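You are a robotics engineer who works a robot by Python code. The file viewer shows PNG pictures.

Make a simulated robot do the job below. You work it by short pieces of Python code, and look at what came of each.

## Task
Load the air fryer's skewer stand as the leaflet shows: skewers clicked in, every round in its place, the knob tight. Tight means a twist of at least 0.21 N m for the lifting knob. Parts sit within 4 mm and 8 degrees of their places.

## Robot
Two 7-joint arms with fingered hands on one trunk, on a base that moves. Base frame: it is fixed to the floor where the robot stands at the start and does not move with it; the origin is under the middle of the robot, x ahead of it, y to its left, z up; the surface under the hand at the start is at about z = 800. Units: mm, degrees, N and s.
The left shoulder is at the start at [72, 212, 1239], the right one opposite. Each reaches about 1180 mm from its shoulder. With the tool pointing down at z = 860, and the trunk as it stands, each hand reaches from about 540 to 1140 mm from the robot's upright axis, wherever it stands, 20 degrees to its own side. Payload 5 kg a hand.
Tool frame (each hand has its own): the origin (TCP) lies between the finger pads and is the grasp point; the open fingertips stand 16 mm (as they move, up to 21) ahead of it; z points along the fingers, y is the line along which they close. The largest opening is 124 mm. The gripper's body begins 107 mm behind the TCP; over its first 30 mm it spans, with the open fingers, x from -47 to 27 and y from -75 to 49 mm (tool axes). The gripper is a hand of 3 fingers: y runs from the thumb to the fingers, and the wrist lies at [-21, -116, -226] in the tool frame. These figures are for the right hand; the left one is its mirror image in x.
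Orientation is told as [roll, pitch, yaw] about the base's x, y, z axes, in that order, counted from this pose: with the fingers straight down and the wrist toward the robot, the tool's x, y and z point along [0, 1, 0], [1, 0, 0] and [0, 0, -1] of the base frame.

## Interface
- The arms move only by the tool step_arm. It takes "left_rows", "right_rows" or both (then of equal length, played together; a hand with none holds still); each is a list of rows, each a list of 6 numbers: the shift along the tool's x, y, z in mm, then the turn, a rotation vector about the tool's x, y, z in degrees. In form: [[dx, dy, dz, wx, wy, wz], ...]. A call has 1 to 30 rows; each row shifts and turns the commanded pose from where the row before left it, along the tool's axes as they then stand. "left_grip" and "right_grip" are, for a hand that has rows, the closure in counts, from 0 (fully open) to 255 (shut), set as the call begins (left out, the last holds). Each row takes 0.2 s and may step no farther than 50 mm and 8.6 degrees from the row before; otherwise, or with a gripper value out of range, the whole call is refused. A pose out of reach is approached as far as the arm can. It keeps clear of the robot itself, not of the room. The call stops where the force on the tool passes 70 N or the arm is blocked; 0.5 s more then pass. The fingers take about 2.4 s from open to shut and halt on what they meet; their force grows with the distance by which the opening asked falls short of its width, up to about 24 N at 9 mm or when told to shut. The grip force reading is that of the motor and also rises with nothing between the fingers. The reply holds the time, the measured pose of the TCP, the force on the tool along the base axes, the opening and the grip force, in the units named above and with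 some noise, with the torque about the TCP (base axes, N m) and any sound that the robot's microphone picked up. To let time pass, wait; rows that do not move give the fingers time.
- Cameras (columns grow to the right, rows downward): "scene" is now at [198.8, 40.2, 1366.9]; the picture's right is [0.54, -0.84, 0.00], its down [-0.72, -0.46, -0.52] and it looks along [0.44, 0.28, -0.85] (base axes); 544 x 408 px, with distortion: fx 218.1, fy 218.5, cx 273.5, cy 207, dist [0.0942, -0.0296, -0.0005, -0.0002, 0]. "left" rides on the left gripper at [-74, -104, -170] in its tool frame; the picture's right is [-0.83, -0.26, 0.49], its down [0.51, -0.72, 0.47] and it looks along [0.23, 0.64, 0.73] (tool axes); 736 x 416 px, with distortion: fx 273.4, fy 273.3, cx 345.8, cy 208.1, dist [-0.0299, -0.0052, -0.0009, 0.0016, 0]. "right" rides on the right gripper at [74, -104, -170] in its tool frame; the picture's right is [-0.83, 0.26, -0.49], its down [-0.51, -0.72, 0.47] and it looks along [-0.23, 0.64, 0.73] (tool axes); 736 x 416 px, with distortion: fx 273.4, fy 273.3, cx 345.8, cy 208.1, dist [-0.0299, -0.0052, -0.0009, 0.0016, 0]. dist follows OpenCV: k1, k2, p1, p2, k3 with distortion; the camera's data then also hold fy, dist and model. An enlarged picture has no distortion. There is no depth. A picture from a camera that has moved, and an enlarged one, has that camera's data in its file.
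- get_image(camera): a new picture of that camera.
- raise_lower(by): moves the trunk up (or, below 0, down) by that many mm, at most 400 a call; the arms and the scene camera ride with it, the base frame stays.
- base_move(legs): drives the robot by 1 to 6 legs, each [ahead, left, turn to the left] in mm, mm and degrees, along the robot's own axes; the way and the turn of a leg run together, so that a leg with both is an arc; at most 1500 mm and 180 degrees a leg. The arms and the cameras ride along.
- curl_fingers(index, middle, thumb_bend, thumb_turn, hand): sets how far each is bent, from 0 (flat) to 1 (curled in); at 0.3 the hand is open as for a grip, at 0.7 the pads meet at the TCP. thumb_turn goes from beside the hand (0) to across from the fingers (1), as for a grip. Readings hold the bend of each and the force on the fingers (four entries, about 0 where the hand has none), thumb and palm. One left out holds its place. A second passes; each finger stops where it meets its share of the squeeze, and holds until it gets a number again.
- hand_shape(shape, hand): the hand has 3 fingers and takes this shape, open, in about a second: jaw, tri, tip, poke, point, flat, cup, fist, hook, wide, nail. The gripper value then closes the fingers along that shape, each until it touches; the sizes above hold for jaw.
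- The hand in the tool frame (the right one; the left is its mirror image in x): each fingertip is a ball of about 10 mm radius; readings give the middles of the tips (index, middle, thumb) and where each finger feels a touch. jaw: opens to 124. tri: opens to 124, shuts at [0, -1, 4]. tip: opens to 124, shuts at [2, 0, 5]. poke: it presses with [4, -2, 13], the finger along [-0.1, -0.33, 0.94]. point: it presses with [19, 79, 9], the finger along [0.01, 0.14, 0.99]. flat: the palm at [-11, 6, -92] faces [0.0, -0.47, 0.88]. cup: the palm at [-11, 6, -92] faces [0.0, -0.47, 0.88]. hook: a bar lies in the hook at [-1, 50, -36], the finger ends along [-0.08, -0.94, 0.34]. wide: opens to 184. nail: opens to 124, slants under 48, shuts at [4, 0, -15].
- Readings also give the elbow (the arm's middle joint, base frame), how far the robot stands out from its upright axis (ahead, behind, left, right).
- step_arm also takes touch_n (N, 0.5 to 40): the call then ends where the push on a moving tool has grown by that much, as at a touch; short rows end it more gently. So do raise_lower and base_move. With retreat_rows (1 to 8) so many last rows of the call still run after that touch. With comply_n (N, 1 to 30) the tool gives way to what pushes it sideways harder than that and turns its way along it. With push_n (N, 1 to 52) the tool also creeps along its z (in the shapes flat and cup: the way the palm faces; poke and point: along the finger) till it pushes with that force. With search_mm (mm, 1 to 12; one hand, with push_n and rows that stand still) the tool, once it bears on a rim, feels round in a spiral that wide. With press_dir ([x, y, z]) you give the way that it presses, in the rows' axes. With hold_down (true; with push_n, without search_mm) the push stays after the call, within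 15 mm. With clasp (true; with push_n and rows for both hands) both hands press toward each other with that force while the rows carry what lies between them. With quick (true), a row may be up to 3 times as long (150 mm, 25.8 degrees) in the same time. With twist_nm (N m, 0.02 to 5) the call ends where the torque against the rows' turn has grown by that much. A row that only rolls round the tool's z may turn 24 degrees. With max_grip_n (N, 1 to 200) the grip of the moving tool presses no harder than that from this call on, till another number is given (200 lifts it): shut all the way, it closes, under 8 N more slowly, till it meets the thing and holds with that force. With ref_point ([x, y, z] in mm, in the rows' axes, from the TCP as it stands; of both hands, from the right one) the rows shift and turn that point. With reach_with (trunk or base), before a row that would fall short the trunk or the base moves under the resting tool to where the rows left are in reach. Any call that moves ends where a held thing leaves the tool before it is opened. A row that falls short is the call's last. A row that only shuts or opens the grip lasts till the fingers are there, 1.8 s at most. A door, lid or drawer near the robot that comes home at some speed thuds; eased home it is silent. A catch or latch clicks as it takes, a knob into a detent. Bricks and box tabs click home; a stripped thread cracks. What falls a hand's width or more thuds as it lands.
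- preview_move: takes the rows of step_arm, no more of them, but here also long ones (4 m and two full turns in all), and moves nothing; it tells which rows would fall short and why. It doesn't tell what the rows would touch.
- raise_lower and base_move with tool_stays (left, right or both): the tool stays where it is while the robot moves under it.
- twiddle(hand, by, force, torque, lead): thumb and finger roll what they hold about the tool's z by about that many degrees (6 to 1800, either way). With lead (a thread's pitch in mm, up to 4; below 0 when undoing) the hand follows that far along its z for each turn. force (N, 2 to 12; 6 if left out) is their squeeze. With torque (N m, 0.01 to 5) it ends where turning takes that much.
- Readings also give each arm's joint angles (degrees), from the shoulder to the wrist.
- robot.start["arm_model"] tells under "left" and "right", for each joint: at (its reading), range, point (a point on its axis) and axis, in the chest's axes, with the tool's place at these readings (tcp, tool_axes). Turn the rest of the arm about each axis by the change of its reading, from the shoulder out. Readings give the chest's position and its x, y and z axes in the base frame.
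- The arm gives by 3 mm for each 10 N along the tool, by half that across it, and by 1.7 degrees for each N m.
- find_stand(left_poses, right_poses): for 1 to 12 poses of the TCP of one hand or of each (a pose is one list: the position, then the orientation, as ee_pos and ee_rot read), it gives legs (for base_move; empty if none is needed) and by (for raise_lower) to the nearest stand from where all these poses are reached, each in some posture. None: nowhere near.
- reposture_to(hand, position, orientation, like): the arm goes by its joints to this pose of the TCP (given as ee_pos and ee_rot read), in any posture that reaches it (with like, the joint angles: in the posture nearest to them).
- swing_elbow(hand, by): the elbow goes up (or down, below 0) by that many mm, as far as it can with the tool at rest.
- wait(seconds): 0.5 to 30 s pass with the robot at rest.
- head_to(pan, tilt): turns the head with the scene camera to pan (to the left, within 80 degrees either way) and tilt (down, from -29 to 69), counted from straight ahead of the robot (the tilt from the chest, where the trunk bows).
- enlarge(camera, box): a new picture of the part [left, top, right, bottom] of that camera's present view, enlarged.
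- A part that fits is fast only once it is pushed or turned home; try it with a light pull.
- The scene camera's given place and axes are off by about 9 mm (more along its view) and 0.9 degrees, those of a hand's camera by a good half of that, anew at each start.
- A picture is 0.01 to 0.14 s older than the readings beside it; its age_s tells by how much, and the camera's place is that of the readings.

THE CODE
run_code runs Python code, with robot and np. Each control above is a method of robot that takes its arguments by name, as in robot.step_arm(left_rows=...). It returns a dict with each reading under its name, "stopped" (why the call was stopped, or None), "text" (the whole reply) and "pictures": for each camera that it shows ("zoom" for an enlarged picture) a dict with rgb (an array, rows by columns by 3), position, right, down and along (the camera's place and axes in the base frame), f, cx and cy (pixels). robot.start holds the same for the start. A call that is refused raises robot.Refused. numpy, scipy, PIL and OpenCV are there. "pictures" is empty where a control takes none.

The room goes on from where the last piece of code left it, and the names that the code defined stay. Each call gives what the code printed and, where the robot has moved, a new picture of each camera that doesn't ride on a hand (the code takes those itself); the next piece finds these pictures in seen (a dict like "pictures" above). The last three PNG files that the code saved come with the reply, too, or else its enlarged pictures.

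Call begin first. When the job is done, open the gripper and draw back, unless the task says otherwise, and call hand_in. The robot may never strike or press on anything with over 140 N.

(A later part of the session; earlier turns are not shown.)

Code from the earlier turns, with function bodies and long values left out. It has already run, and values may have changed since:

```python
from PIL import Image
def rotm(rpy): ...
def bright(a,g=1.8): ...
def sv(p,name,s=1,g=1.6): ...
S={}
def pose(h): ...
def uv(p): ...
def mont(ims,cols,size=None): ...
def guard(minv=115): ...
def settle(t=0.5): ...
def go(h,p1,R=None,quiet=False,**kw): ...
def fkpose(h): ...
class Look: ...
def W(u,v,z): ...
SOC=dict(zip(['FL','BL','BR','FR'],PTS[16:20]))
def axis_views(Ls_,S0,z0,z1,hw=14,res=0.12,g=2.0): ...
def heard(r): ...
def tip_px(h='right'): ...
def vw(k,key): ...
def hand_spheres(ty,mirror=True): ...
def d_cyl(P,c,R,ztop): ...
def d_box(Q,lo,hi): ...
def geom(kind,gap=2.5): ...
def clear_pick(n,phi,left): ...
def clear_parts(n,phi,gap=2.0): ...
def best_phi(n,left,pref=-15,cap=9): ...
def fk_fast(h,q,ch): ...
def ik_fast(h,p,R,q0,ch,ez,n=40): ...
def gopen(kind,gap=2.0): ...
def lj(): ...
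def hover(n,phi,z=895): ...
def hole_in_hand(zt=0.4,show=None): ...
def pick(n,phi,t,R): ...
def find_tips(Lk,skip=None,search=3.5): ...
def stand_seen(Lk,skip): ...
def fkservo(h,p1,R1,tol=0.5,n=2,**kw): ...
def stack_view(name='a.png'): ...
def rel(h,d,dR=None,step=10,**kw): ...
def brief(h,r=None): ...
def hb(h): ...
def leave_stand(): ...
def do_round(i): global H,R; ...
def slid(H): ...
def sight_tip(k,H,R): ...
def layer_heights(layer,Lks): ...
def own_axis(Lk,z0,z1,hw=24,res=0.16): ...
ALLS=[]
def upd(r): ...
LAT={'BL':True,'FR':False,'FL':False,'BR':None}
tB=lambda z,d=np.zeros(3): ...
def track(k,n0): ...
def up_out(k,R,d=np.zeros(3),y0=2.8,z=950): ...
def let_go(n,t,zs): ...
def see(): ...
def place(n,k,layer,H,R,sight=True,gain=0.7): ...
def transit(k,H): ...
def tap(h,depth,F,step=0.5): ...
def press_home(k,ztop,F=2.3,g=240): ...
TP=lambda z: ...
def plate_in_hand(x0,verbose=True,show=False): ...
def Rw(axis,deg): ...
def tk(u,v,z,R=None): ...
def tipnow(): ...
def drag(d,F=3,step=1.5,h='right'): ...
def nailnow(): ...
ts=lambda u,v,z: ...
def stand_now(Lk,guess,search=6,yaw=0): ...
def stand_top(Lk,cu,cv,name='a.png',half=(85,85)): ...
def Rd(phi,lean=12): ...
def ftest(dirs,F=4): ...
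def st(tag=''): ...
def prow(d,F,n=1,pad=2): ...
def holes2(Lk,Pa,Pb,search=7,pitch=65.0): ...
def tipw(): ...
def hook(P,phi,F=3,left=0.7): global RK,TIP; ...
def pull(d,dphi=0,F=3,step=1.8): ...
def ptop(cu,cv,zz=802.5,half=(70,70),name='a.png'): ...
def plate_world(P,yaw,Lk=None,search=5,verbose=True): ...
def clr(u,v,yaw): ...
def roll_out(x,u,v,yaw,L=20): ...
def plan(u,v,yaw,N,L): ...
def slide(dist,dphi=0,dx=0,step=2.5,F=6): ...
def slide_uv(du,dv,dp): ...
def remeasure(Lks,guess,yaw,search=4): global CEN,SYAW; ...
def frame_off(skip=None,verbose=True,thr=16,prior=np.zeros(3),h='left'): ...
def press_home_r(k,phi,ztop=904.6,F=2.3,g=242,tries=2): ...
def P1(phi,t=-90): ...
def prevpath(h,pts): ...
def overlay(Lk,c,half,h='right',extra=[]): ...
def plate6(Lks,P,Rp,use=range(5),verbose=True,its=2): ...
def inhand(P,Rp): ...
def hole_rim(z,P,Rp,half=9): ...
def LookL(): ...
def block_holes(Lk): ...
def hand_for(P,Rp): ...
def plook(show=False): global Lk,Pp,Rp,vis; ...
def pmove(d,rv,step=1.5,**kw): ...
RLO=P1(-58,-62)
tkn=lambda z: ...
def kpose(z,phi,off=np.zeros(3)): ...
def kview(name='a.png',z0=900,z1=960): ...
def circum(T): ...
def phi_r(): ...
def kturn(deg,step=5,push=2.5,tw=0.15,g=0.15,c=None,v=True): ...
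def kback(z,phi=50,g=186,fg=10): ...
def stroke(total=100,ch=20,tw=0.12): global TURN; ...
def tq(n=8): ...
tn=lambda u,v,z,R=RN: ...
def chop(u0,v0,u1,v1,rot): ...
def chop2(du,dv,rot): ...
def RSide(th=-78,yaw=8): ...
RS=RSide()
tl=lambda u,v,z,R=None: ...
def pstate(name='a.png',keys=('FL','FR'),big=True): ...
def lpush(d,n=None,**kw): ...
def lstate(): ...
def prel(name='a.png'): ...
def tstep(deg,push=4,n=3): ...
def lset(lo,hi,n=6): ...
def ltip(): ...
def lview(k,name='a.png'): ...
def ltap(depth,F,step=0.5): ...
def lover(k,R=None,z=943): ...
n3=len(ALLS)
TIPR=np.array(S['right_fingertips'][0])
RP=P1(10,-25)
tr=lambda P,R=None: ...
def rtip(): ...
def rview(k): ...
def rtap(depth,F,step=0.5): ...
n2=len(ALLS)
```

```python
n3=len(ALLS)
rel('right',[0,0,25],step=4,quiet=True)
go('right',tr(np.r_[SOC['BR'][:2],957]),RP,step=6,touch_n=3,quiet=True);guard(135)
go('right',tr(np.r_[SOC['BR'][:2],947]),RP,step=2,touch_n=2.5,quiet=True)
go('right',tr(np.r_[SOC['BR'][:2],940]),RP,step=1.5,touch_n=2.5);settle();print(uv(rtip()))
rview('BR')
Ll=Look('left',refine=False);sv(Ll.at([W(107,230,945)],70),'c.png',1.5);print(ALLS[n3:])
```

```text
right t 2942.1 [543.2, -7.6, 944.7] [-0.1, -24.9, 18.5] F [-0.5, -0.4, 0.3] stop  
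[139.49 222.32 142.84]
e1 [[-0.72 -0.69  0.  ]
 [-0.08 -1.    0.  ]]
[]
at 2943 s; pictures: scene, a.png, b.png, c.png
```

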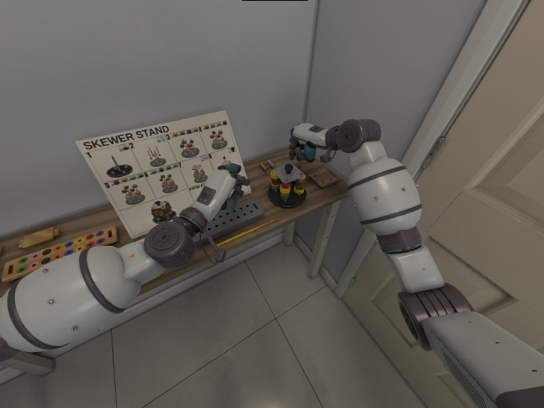

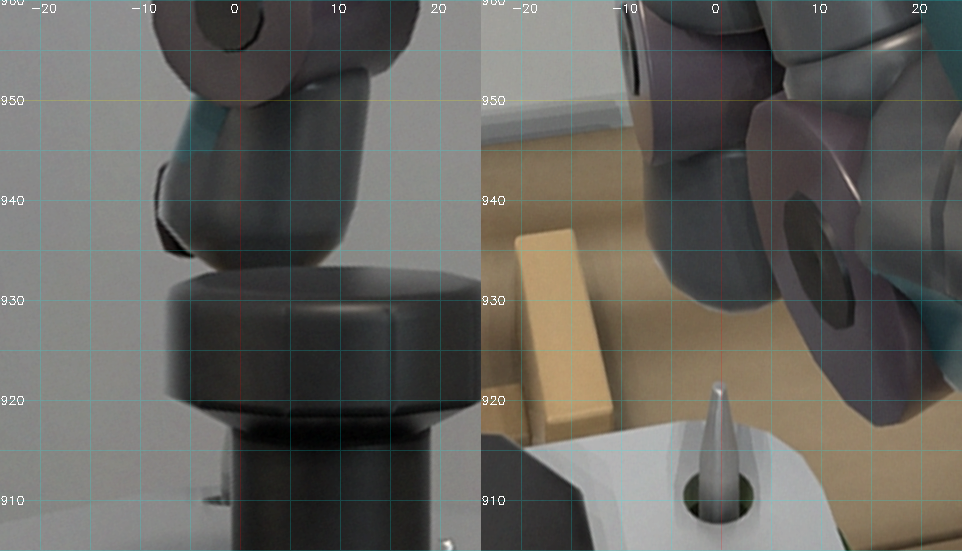

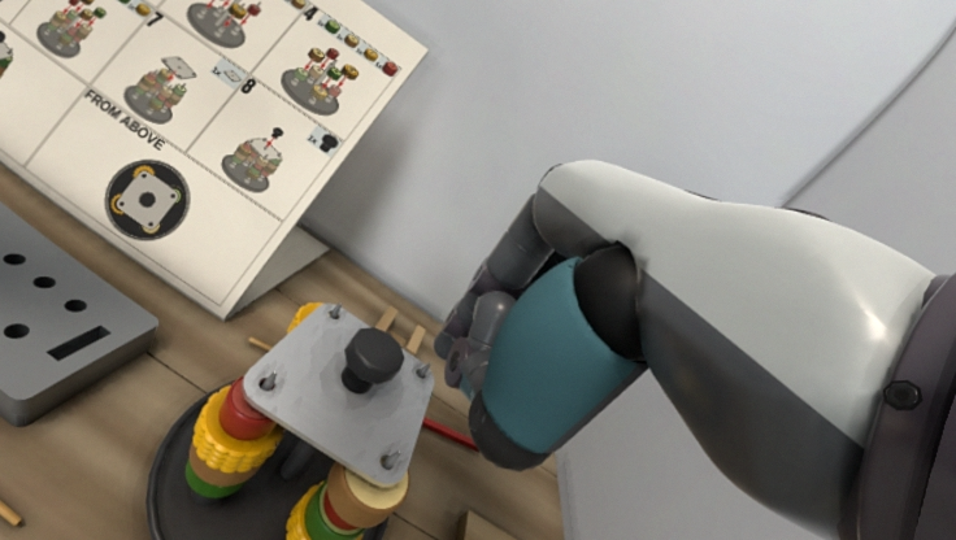

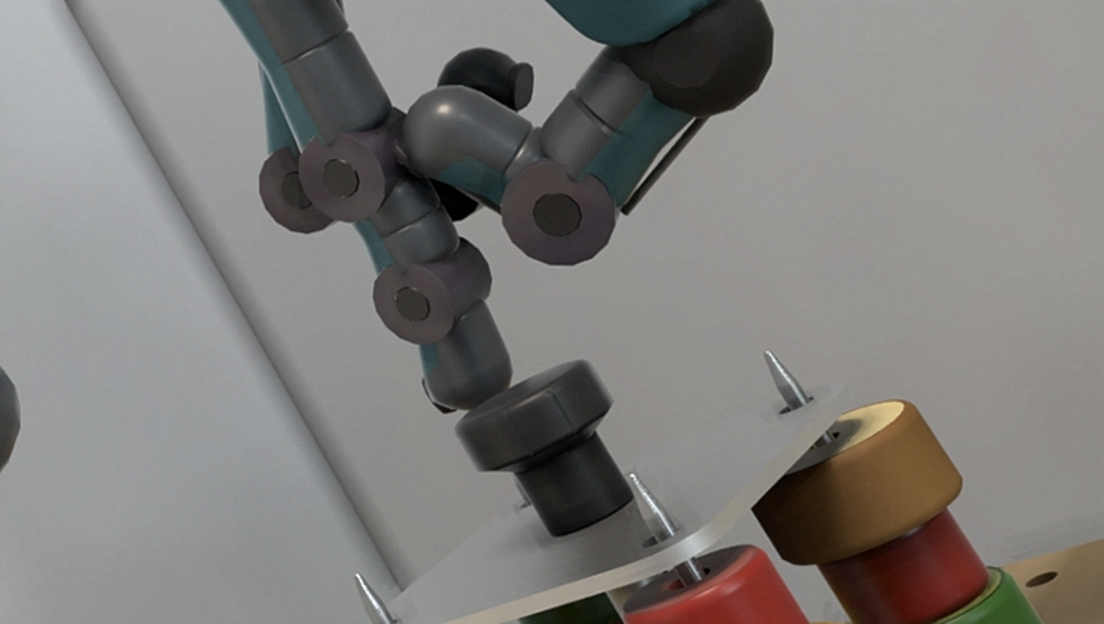

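```python
rel('right',[0.8,1.5,-5.5],step=1,touch_n=2.5,quiet=True);settle();print(uv(rtip()))
n2=len(ALLS)
r=rtap(11,2.0);track('BR',n2);print(LAT)
rview('BR')
```

```text
[140.33 222.67 137.13]
['a touch in row 16; it went on from row 23'] []
[140.46 224.24 134.14] []
{'BL': True, 'FR': True, 'FL': True, 'BR': True}
e1 [[-0.72 -0.69  0.  ]
 [-0.09 -1.    0.  ]]
at 2950 s; pictures: scene, a.png, b.png
```

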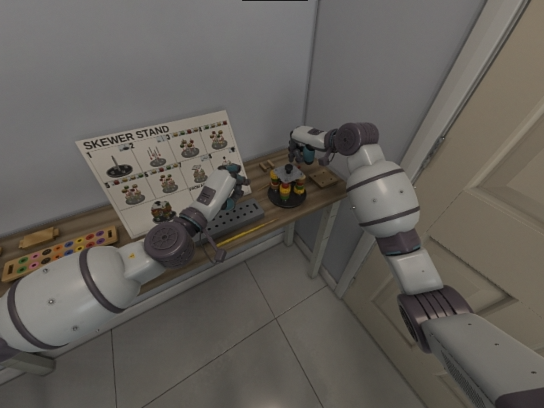

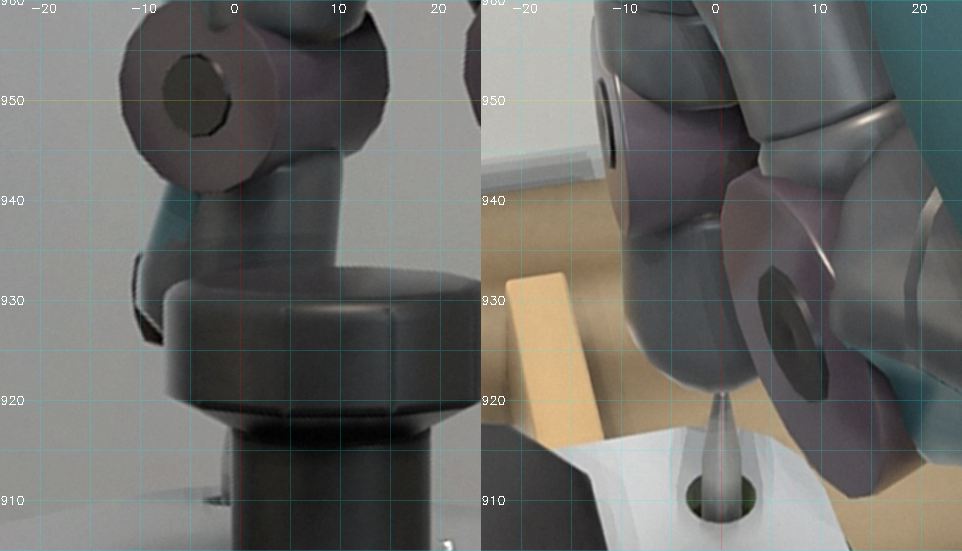

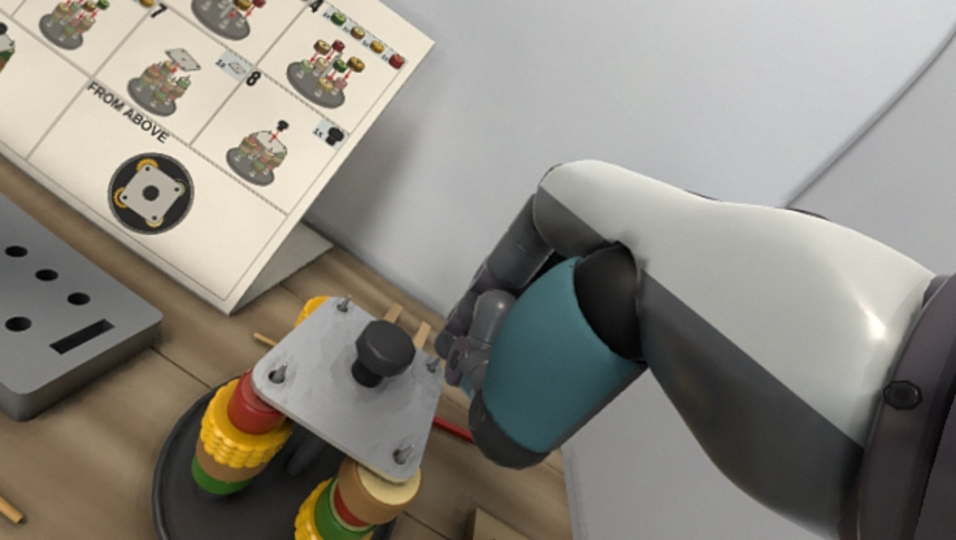

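```python
rel('right',[0,0,30],step=4,quiet=True)
go('right',tr(W(100,190,1030)),RP,step=10,quiet=True);guard(135)
go('left',W(20,470,1010),RLO,step=12,quiet=True)
go('right',tr(W(60,230,1010)),RP,step=10,quiet=True);settle()
Lr=Look('right',refine=False);Ll=Look('left',refine=False)
sv(Lr.full,'a.png',1.6)
print(ALLS[n3:])
z1=Lr.at([np.r_[SOC[k][:2],zz] for k in SOC for zz in (805,935)],28);z2=Ll.at([np.r_[SOC[k][:2],zz] for k in SOC for zz in (805,935)],28)
Image.fromarray(mont([bright(z1['rgb'],1.6),bright(z2['rgb'],1.6)],2)).save('b.png')
```

```text
[]
at 2958 s; pictures: scene, a.png, b.png
```

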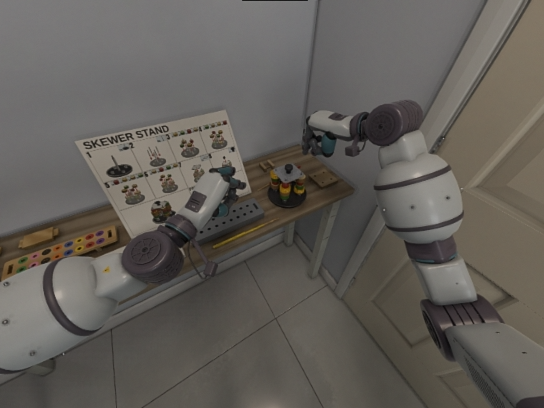

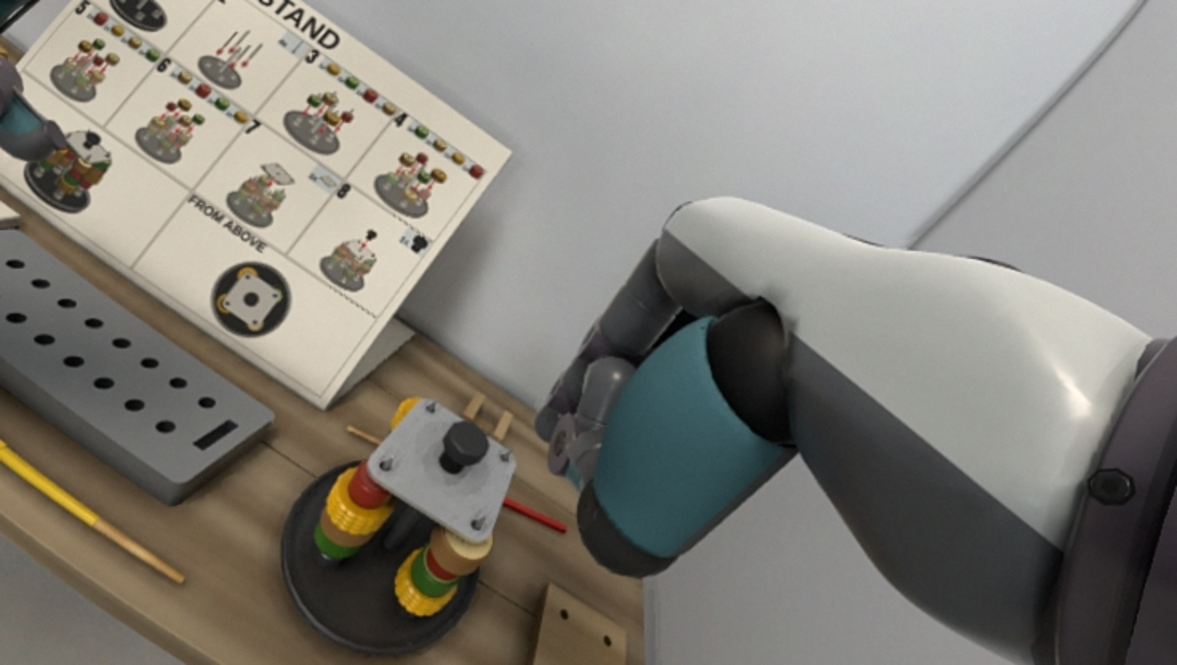

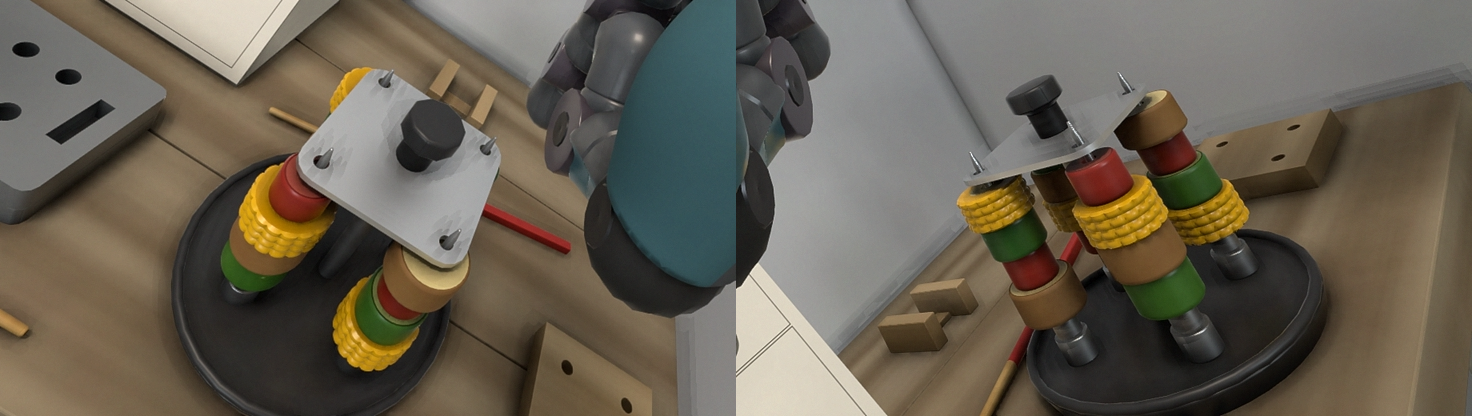

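```python
go('left',W(-70,600,1090),RLO,step=15,quiet=True)
go('right',tr(W(30,290,1040)),RP,step=10,quiet=True);guard(135);settle()
Lr=Look('right',refine=False);sv(Lr.full,'a.png',1.6)
print(ALLS[n3:])
```

```text
left t 2959.7 [328.0, 293.8, 1056.0] [-0.6, -62.1, -49.3] F [0.7, -0.5, 1.0] stop  ['left hand out of reach, approached as far as the arm can: row 8 (row 8: joint 4 at its end (1 is at the should']
[]
at 2962 s; pictures: scene, a.png
```

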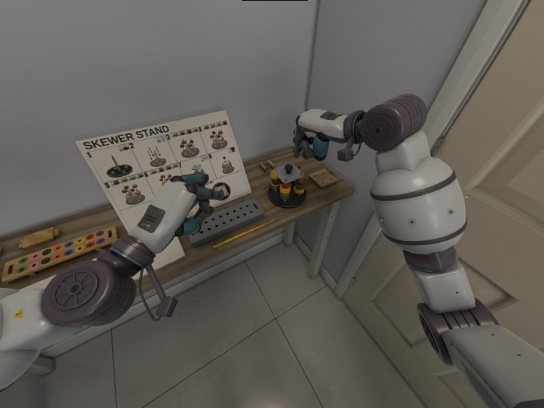

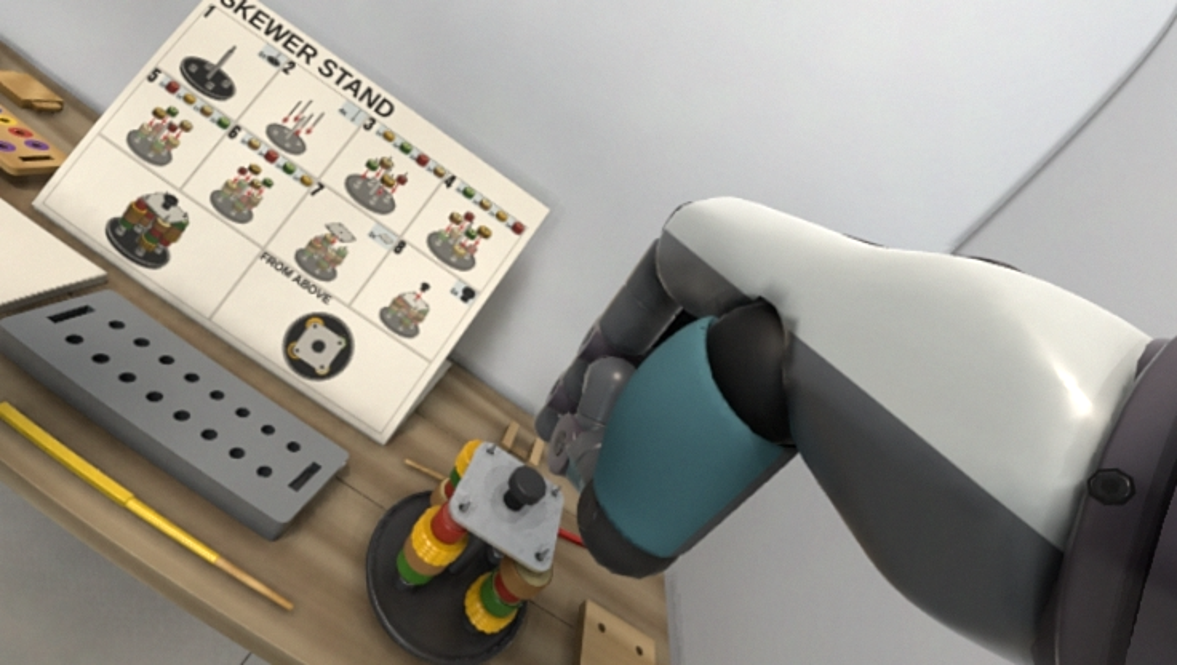

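```python
a=robot.enlarge(camera='right',box=[55,108,130,175])['pictures']['zoom']['rgb']
b=robot.enlarge(camera='right',box=[158,155,236,245])['pictures']['zoom']['rgb']
ims=[np.array(Image.fromarray(bright(x,1.3)).rotate(33,resample=Image.BICUBIC,expand=True)) for x in (a,b)]
Image.fromarray(mont(ims,2)).save('a.png')
go('right',tr(W(-10,240,1110)),RP,step=12,quiet=True);guard(135)
upd(robot.hand_shape(shape='jaw',hand='right'));upd(robot.hand_shape(shape='jaw',hand='left'))
upd(robot.step_arm(left_rows=[[0]*6]*4,right_rows=[[0]*6]*4,left_grip=0,right_grip=0,max_grip_n=200))
settle(5);print(ALLS[n3:],S['left_grip_width'],S['right_grip_width'],uv(pose('left')[0]),uv(pose('right')[0]),S['left_mean force'],S['right_mean force'])
Ls=Look('scene',refine=False);sv(Ls.at([W(107,258,860),W(215,110,800),W(20,420,800)],50),'b.png',1.8)
Lr=Look('right',refine=False);sv(Lr.at([np.r_[SOC[k][:2],zz] for k in SOC for zz in (805,935)],45),'c.png',1.6)
```

```text
[] 116.6 122.7 [-32.23 545.67 257.5 ] [-12.33 235.51 314.2 ] [-0.01, 0.1, -0.02] [0.15, -0.02, 0.0]
at 2973 s; pictures: scene, a.png, b.png, c.png
```

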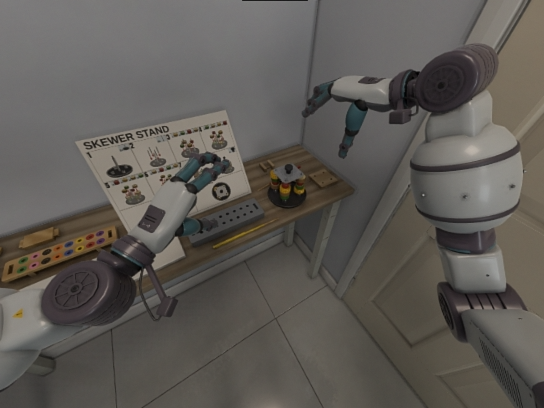

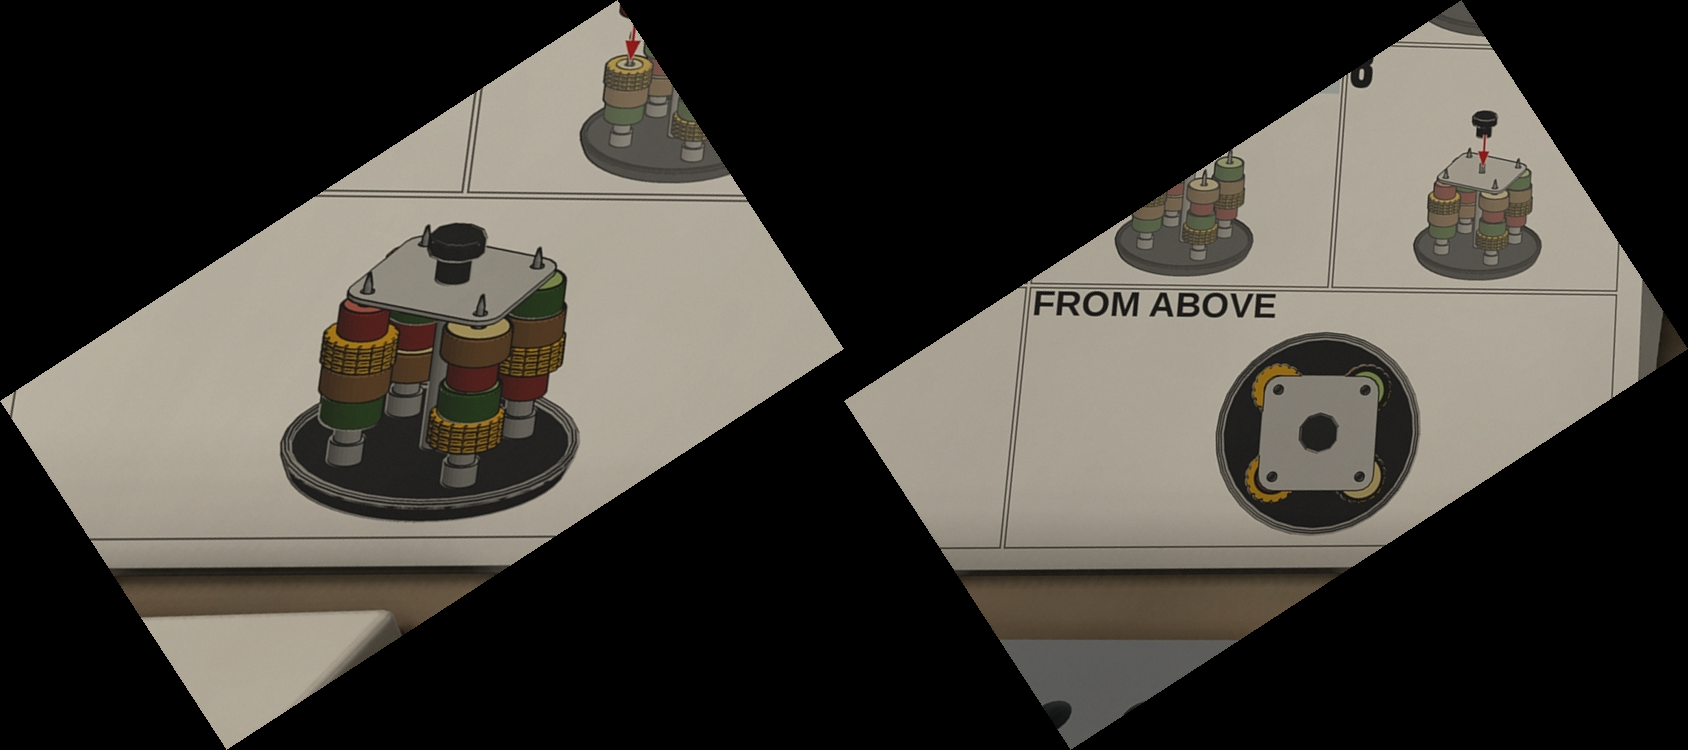

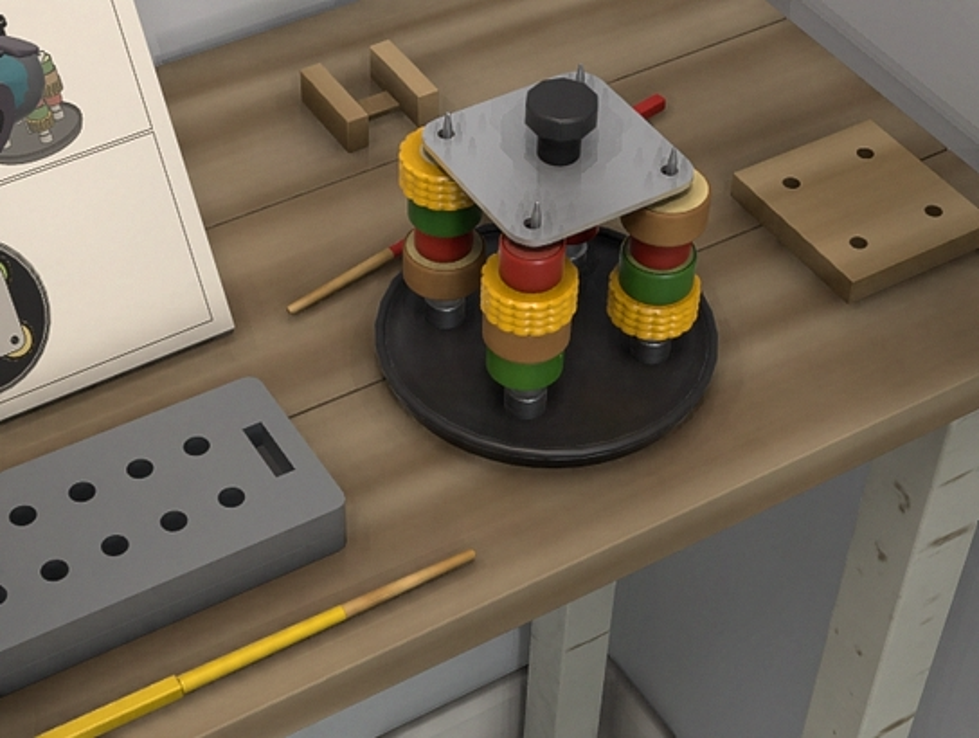

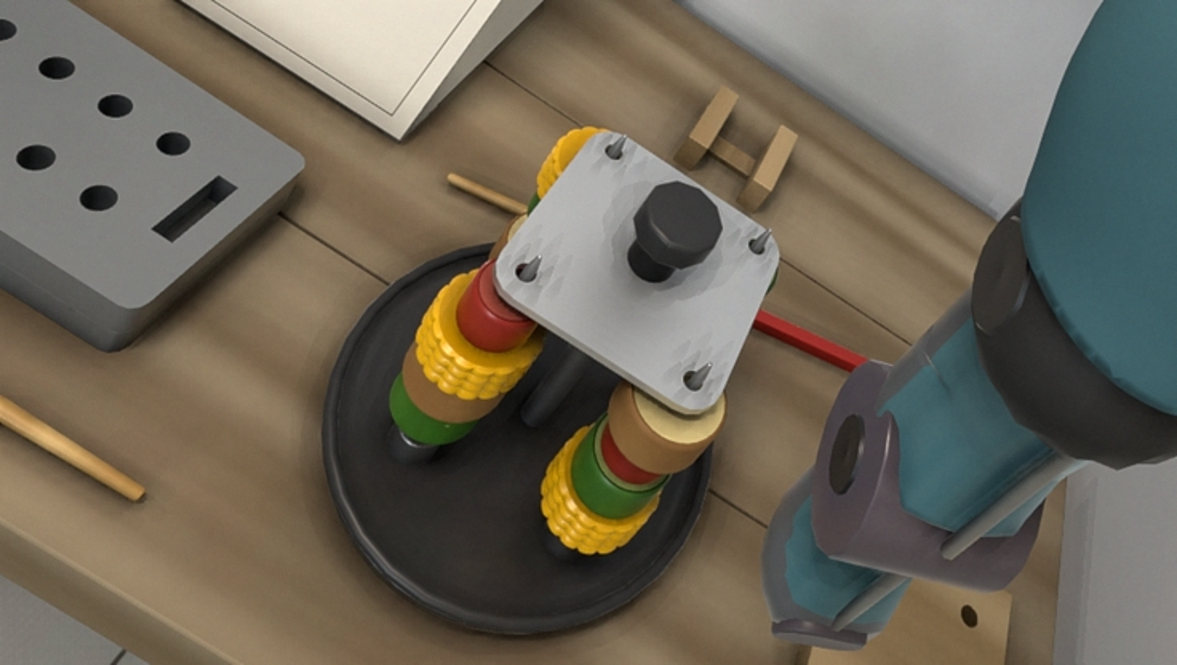

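Request:
hand_in()

```text
Handed in.
```

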